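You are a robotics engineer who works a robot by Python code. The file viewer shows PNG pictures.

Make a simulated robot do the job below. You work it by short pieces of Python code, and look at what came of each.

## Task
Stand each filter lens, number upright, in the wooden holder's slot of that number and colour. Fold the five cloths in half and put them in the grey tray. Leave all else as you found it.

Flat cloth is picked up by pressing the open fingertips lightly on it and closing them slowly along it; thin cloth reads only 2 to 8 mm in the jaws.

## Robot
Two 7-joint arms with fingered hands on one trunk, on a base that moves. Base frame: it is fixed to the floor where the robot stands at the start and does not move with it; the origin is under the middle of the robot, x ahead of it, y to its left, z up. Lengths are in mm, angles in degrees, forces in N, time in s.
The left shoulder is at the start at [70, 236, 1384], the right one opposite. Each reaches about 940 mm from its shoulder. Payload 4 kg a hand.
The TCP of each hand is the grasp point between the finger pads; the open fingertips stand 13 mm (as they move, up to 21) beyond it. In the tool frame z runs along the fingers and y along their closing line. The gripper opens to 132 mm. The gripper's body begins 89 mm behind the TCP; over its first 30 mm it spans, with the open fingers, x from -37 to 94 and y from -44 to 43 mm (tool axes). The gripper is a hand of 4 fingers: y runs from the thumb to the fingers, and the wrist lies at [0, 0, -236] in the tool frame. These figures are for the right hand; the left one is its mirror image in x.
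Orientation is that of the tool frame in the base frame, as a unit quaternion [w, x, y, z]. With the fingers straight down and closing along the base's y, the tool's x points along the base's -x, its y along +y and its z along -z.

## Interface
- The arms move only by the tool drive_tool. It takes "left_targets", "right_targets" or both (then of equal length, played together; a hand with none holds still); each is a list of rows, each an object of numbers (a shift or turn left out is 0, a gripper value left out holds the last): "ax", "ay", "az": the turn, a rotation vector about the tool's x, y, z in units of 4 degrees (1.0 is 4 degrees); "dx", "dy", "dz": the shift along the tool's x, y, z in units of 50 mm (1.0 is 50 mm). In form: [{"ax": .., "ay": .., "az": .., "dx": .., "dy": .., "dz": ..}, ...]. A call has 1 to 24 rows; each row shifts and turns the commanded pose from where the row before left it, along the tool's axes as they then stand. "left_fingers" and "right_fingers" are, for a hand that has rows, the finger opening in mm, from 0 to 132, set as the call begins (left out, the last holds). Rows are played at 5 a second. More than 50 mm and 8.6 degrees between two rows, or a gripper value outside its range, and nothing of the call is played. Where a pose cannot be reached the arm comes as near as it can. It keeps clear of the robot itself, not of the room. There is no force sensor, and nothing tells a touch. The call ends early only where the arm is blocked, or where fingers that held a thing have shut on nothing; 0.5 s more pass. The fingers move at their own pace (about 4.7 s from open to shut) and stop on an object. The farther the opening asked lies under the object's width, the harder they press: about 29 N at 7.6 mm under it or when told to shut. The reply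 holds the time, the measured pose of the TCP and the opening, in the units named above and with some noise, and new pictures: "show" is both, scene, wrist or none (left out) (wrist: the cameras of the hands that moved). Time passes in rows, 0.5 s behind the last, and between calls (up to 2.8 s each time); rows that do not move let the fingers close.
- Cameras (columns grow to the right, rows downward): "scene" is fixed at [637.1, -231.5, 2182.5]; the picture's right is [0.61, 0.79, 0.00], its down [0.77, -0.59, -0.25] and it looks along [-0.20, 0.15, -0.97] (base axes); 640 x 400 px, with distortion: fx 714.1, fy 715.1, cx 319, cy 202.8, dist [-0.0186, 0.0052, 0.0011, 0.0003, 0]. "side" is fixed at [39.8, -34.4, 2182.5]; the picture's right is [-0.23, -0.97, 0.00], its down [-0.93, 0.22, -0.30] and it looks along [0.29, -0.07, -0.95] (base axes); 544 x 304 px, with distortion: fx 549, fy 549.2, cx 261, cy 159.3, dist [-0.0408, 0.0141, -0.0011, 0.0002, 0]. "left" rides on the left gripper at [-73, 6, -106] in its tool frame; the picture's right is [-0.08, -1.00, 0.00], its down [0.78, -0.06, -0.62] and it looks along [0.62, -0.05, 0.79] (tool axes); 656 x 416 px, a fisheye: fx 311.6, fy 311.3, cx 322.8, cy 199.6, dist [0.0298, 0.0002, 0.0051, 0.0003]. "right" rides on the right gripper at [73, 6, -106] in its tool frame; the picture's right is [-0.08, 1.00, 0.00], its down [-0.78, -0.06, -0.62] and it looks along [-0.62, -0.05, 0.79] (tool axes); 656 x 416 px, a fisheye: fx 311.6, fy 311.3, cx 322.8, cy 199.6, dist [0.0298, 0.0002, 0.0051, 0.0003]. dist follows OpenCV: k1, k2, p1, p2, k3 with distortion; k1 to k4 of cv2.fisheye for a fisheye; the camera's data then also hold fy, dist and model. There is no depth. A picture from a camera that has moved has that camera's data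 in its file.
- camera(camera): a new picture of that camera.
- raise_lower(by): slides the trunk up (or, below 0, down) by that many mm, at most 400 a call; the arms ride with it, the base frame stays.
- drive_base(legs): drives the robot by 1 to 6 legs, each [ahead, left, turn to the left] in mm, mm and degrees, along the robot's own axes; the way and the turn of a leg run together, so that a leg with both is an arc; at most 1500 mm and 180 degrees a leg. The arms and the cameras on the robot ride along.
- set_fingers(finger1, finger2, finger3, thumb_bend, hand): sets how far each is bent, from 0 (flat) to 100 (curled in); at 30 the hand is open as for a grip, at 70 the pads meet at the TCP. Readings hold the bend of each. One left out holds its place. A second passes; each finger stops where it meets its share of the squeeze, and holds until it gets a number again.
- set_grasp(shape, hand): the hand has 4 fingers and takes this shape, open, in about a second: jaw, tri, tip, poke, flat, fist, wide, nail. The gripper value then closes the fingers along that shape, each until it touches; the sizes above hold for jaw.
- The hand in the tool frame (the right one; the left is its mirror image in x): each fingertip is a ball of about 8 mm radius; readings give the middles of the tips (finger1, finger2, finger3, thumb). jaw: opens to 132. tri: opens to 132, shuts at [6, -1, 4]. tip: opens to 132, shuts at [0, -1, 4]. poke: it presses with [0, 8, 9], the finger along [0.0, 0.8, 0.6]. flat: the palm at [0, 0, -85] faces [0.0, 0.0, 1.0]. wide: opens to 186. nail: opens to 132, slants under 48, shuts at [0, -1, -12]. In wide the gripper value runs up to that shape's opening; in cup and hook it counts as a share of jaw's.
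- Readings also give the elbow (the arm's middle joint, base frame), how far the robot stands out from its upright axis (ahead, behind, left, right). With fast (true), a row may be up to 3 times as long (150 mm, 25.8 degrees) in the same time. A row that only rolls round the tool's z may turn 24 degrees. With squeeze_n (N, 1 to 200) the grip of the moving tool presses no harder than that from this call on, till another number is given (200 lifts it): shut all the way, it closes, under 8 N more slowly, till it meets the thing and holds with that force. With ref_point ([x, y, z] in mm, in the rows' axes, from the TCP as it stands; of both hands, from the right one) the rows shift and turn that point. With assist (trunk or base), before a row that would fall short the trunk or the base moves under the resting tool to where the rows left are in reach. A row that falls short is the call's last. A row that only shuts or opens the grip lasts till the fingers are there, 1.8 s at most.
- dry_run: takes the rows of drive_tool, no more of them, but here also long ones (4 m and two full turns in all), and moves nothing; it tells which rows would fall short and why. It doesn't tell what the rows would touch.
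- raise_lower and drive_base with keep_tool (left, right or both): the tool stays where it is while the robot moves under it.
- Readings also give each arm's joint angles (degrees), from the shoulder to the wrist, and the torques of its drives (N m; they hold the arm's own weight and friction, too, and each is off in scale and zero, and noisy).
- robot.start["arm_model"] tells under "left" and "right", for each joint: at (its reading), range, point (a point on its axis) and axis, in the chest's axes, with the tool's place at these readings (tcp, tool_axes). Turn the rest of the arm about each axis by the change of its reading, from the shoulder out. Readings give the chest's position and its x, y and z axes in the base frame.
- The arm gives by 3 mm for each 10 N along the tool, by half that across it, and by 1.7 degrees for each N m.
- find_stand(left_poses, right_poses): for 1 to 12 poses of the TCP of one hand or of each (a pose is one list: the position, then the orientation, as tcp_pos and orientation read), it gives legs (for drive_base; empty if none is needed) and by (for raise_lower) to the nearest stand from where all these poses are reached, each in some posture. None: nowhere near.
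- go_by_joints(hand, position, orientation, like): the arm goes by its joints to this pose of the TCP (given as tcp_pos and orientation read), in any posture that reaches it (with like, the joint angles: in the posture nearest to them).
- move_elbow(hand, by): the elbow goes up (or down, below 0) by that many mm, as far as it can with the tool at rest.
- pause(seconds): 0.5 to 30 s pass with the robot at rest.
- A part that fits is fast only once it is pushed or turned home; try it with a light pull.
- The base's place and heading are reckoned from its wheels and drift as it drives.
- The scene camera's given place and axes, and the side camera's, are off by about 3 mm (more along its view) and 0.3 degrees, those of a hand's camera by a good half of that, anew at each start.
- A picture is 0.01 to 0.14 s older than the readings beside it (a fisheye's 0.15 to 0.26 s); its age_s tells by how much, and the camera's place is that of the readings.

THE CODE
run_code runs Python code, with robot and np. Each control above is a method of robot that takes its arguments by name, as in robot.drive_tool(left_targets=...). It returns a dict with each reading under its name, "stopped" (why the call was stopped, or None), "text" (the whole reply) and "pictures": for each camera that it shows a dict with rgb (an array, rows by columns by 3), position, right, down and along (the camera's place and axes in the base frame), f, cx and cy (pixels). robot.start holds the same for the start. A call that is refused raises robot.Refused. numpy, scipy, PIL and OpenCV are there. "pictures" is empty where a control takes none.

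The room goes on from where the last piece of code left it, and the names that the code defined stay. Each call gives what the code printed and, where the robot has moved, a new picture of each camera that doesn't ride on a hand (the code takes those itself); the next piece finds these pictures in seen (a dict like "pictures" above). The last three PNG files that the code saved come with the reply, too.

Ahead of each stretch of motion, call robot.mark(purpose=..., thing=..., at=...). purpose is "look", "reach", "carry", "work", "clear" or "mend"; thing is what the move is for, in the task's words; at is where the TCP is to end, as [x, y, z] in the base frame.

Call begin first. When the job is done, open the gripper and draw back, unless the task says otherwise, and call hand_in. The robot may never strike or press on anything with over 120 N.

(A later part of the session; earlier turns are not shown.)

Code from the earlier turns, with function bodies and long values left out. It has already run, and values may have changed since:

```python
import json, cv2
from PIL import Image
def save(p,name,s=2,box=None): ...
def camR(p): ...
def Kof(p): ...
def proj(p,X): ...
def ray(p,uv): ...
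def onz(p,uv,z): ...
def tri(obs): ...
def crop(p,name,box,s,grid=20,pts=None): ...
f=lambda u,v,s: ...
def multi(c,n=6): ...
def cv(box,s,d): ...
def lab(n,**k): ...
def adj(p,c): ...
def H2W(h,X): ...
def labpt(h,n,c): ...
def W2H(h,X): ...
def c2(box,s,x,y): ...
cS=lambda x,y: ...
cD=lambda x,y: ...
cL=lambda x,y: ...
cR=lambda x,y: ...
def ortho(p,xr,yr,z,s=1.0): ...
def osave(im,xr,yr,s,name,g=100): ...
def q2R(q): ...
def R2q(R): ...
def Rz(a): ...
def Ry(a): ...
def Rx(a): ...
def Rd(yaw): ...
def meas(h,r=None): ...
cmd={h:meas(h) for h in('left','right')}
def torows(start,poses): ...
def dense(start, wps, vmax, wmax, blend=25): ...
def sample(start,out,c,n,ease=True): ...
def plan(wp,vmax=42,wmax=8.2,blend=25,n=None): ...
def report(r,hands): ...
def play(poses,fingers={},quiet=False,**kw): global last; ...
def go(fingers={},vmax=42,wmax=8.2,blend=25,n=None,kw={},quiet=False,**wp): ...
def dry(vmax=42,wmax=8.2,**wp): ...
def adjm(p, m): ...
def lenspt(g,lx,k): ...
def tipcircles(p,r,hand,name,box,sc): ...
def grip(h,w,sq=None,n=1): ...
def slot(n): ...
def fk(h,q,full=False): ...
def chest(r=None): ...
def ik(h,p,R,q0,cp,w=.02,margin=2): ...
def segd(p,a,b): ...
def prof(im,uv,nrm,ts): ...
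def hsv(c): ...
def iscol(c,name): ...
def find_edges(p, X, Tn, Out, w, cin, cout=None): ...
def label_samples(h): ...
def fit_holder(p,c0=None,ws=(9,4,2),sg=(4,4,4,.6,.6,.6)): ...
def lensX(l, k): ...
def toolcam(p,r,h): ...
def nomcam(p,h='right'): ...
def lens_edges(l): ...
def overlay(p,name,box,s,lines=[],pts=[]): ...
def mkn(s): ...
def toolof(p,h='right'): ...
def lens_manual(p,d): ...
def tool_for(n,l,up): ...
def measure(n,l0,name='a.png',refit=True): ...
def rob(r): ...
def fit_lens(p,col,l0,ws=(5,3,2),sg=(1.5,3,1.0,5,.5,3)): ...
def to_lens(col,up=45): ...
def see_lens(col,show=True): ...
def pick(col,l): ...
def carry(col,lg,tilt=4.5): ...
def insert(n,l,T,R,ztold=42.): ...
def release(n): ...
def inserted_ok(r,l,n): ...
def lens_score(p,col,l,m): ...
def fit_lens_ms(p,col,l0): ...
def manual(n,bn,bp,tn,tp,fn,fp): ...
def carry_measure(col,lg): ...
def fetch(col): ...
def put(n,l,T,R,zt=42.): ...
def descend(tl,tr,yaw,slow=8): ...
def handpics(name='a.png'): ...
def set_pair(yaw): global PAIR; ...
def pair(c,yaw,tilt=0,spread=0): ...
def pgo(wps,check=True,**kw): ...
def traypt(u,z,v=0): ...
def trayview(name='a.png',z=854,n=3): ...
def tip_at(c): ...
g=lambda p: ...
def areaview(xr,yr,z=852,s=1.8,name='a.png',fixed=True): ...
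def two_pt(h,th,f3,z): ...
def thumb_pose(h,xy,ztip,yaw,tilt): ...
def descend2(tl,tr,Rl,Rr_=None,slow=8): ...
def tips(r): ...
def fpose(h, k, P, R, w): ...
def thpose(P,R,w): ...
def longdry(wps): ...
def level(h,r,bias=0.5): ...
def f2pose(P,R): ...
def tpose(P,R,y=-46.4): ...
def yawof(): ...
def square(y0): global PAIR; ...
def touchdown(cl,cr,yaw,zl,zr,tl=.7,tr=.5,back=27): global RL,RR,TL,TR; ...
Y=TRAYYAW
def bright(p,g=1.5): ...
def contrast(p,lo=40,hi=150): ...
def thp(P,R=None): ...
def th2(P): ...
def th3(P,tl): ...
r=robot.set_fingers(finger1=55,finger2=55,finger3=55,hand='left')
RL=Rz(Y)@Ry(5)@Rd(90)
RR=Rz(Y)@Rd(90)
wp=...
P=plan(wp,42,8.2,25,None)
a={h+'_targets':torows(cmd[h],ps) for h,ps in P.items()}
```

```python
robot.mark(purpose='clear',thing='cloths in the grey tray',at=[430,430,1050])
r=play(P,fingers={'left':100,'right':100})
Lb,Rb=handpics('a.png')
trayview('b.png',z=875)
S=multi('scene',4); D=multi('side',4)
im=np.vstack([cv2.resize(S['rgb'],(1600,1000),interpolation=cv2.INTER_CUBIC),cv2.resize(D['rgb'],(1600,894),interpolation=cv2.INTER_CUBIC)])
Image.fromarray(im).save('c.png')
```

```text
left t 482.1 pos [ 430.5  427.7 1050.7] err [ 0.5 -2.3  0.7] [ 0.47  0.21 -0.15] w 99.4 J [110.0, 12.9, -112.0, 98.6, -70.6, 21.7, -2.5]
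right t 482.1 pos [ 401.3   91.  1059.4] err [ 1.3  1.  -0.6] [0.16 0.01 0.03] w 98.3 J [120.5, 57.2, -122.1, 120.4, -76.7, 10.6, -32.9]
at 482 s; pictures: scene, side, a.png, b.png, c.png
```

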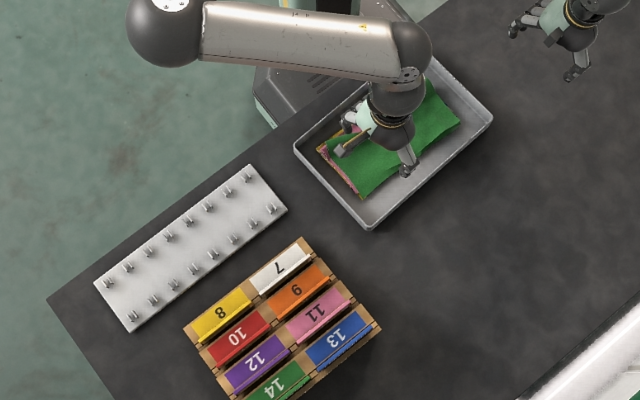

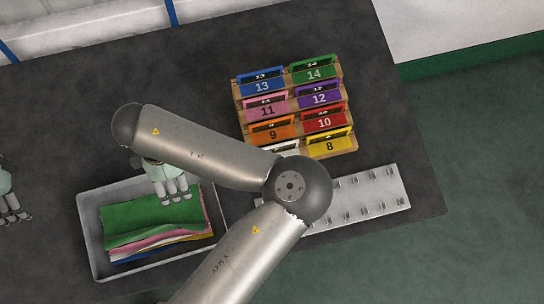

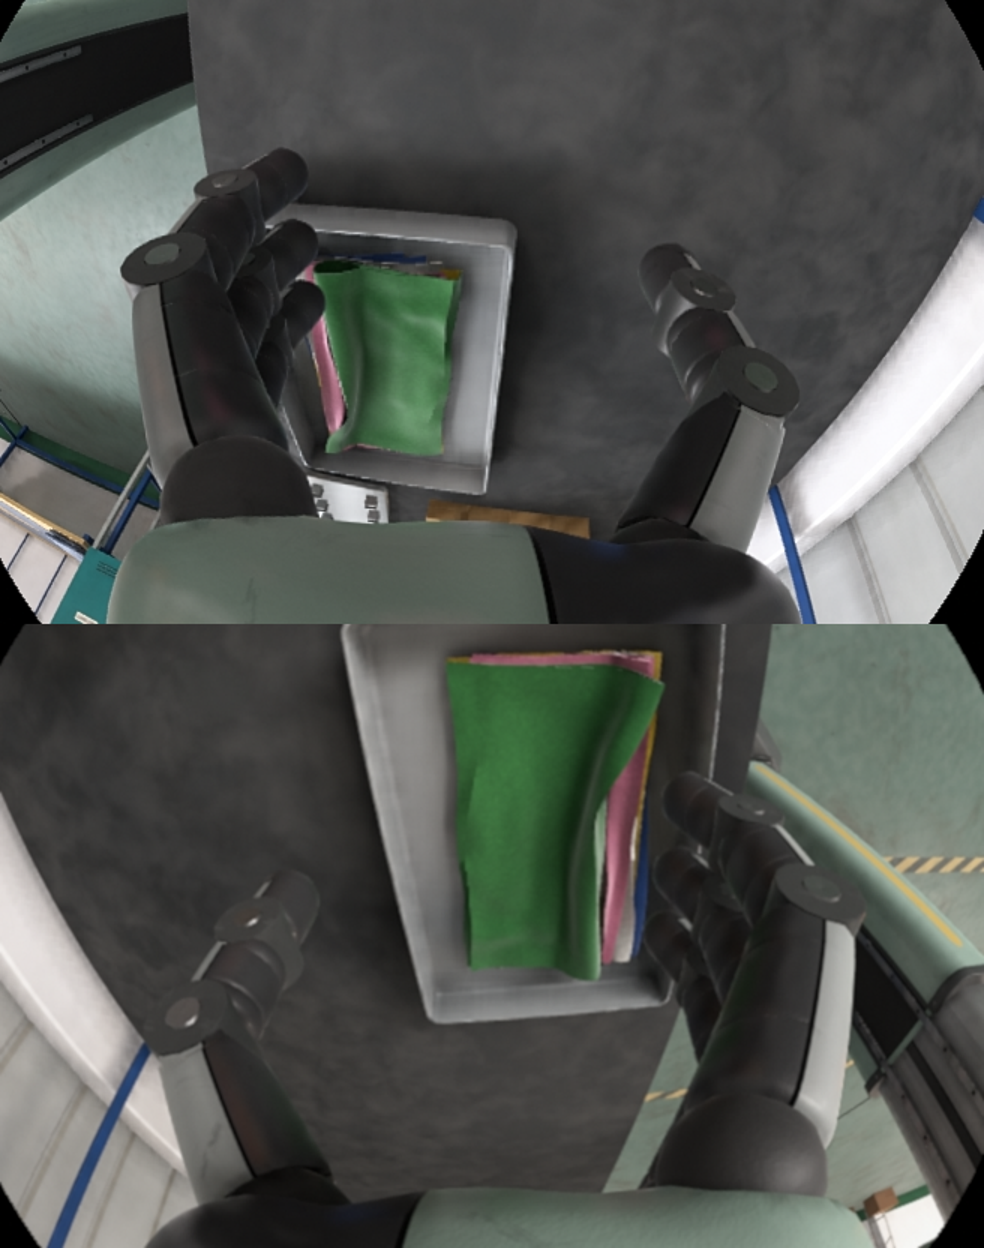

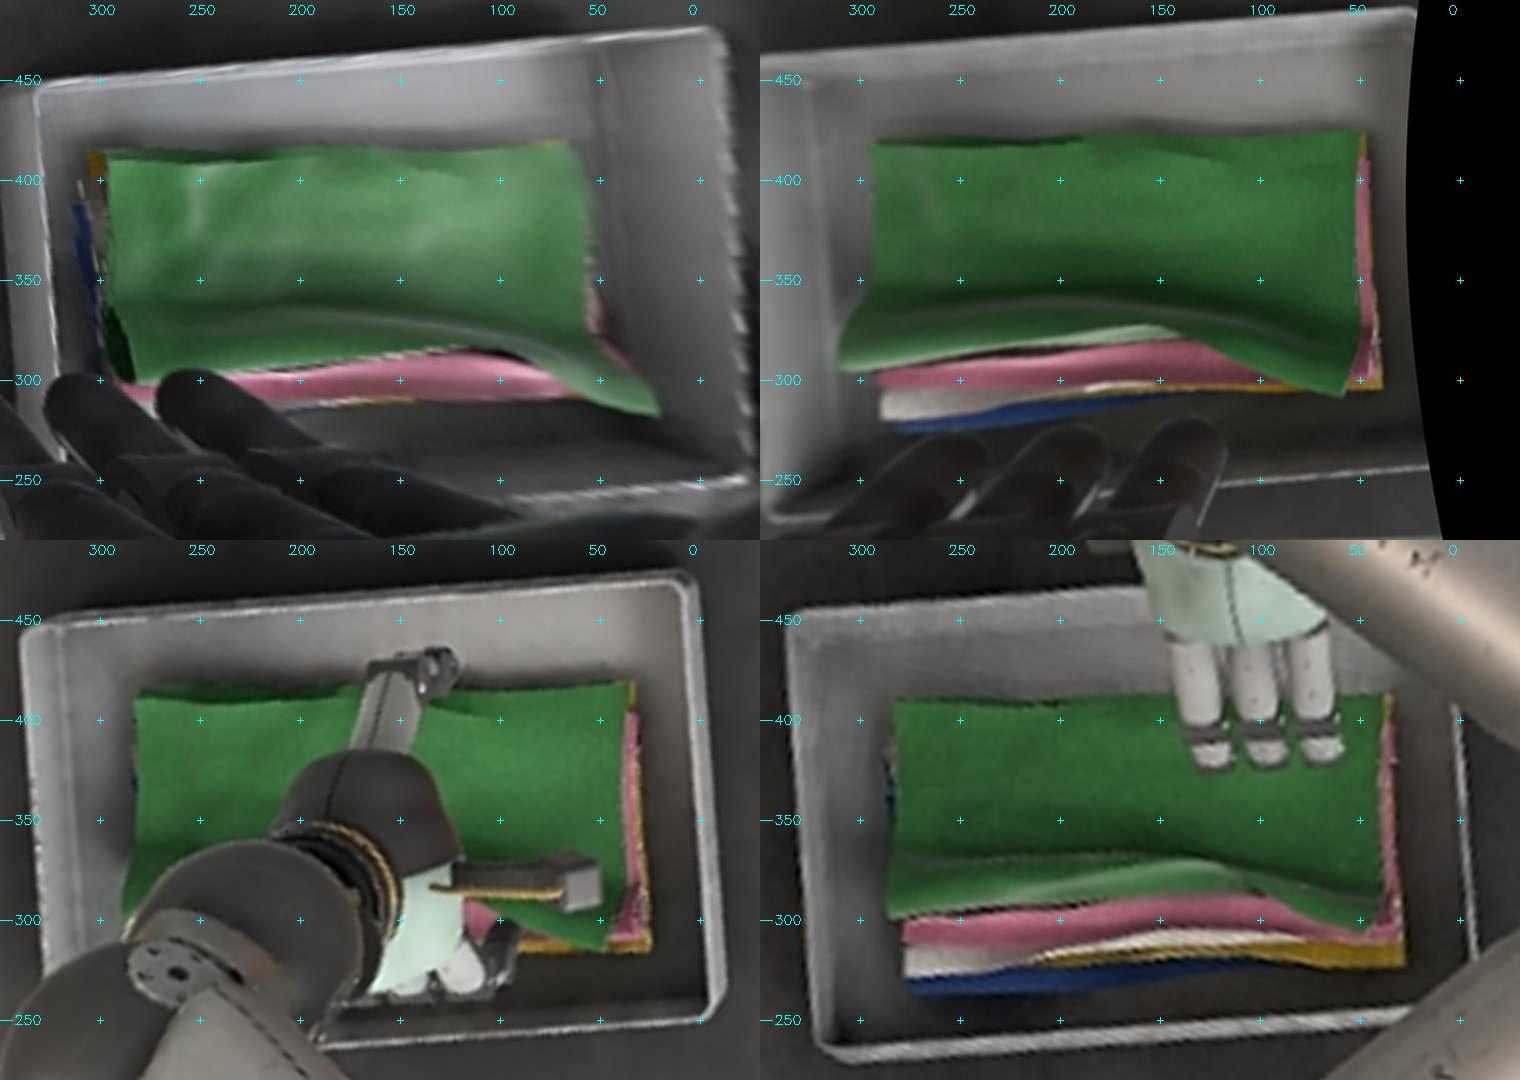

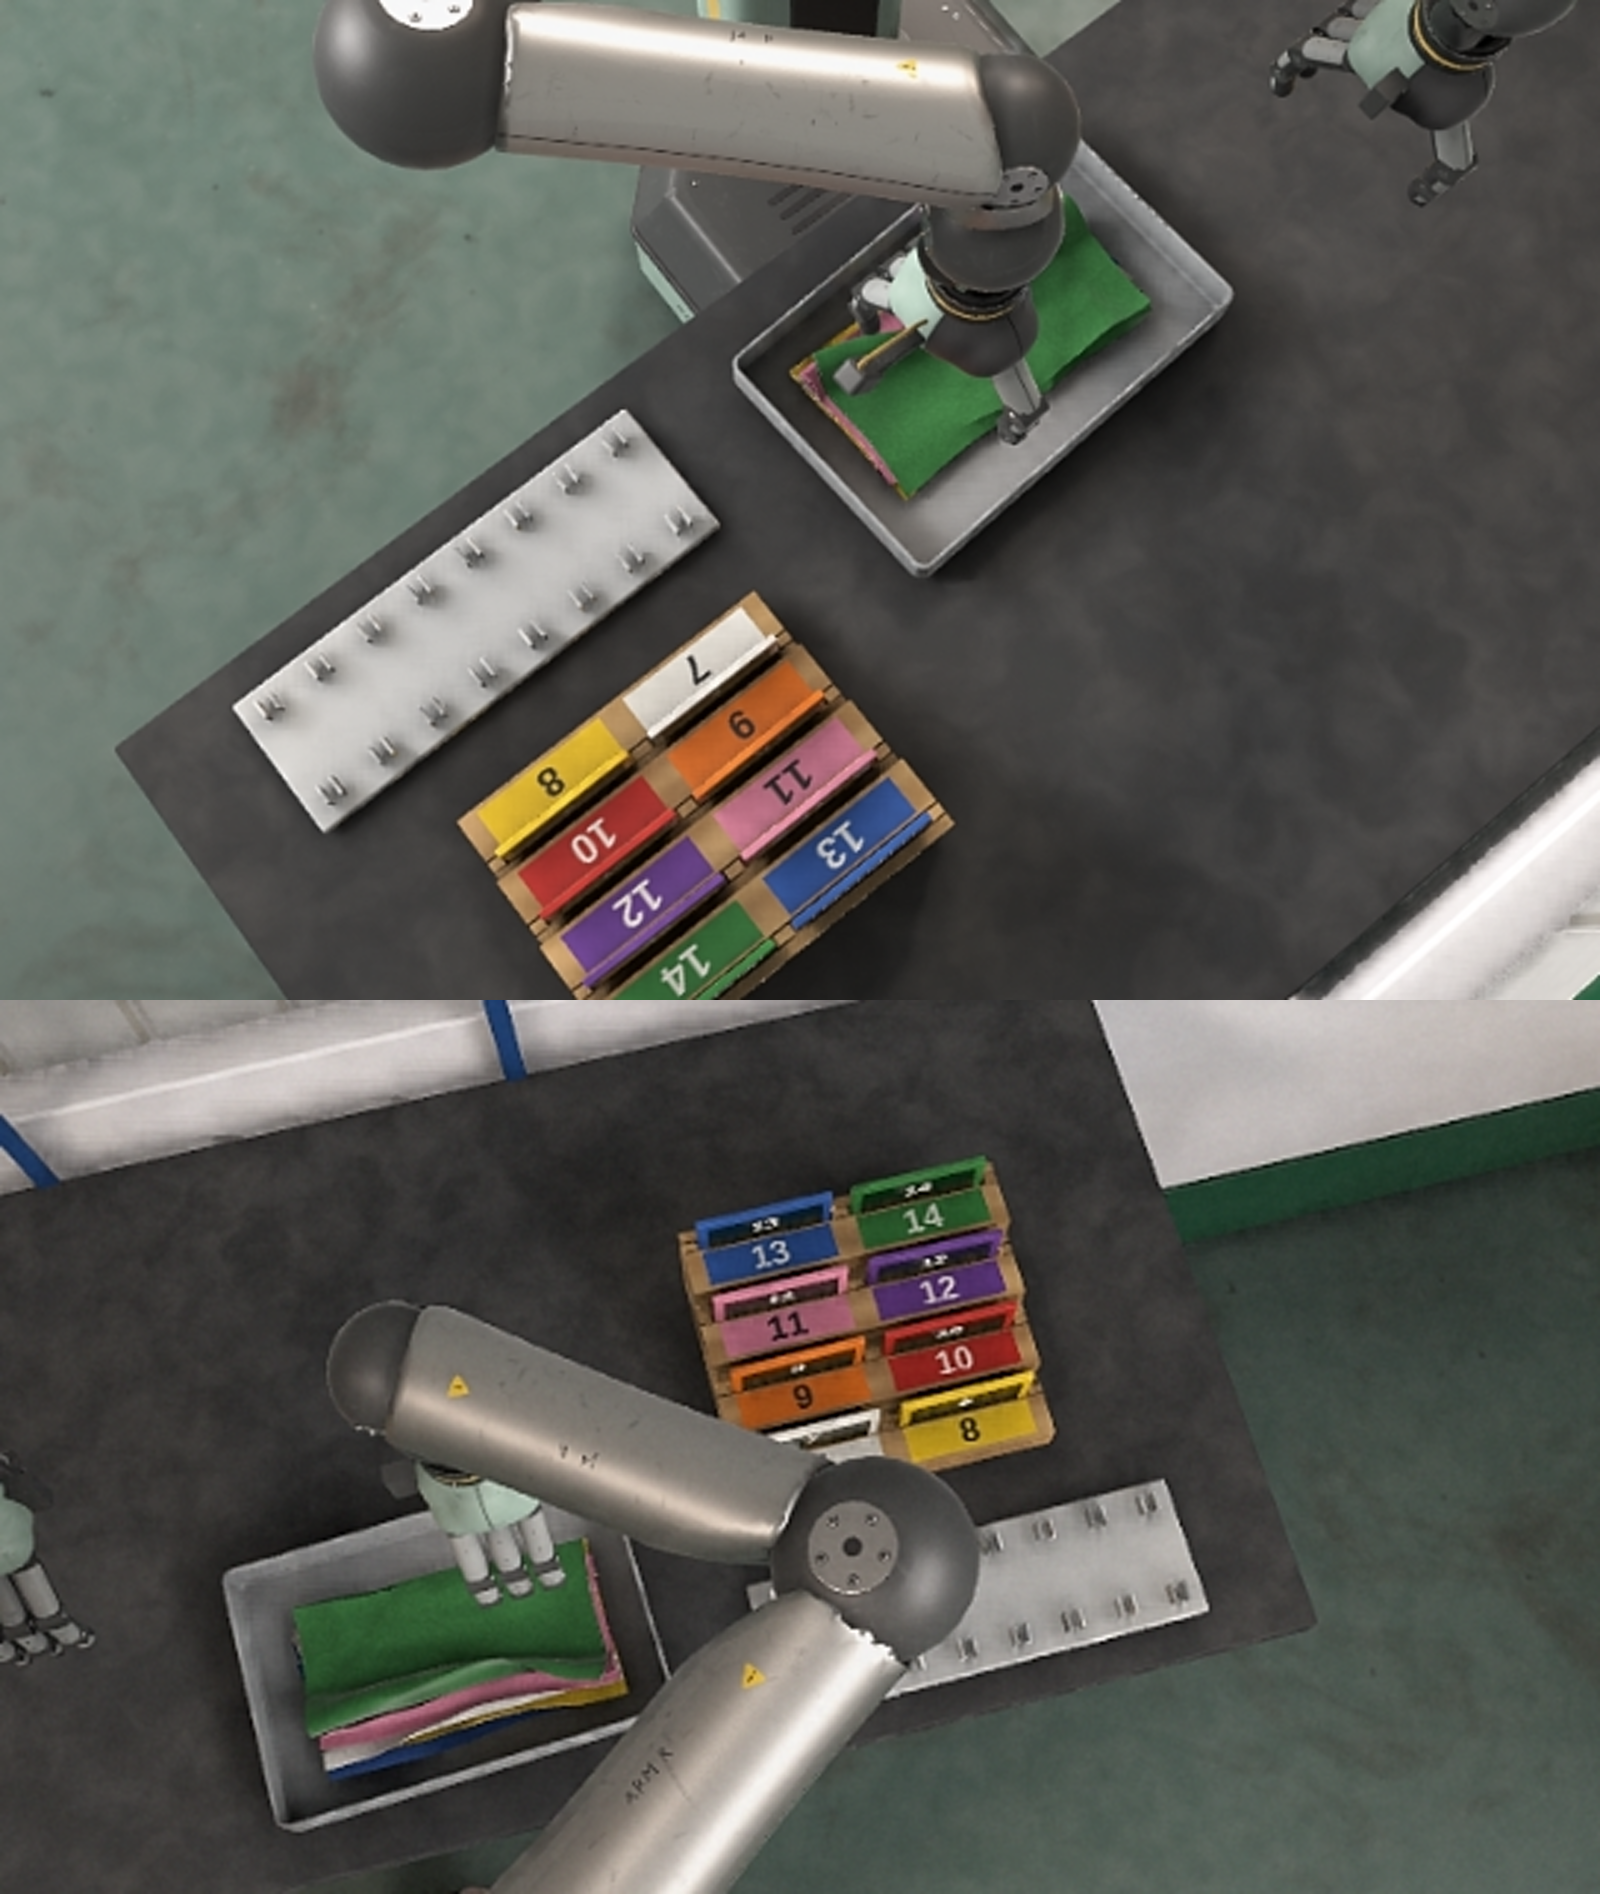

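```python
Lb=multi('left',6);Rb=multi('right',6)
a=cv2.resize(Lb['rgb'][160:320,190:350],None,fx=6,fy=6,interpolation=cv2.INTER_CUBIC)
b=cv2.resize(Rb['rgb'][0:260,280:460],None,fx=4,fy=4,interpolation=cv2.INTER_CUBIC)
H=max(a.shape[0],b.shape[0]); im=np.zeros((H,a.shape[1]+b.shape[1],3),np.uint8); im[:a.shape[0],:a.shape[1]]=a; im[:b.shape[0],a.shape[1]:]=b
Image.fromarray(im).save('a.png')
```

```text
at 482 s; pictures: a.png
```

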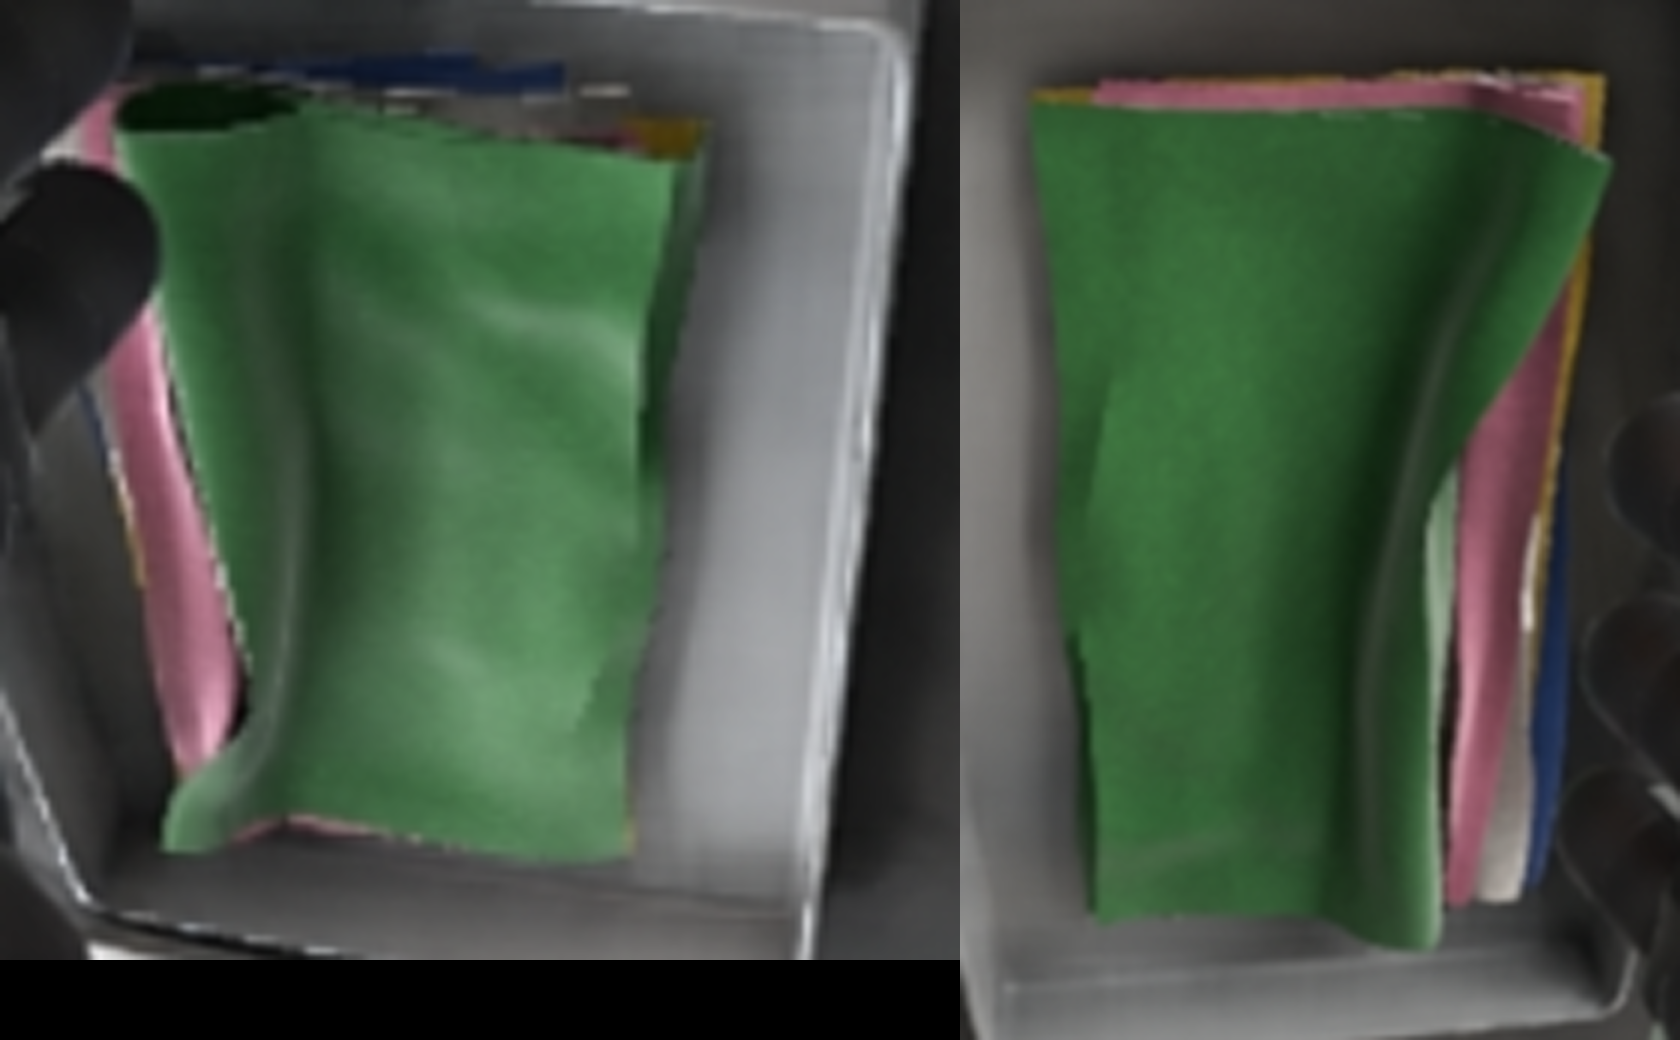

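```python
L=lambda x,y:np.array([190+x/6-.5,160+y/6-.5]); Rr=lambda x,y:np.array([280+(x-960)/4-.5,y/4-.5])
for n,l,r in [('fold right',(165,850),(1612,160)),('fold left',(135,132),(1425,950)),('corner left up',(675,162),(1098,920)),('corner right',(625,852),(1033,103))]:
    print(n,tri([(Lb,L(*l)),(Rb,Rr(*r))]))
```

```text
fold right (array([296.42,  56.26, 894.95]), [array([ 1.7, -0.1]), array([3.1, 0.7])])
fold left (array([311.87, 295.53, 891.41]), [array([1.7, 0. ]), array([1.5, 0.4])])
corner left up (array([413.71, 295.88, 874.42]), [array([3.2, 0.7]), array([2.9, 0.2])])
corner right (array([421.57,  51.37, 864.44]), [array([2.2, 0.6]), array([4.3, 0.1])])
at 482 s; pictures: none, as the robot has not moved
```

Request:
hand_in()

```text
Handed in.
```

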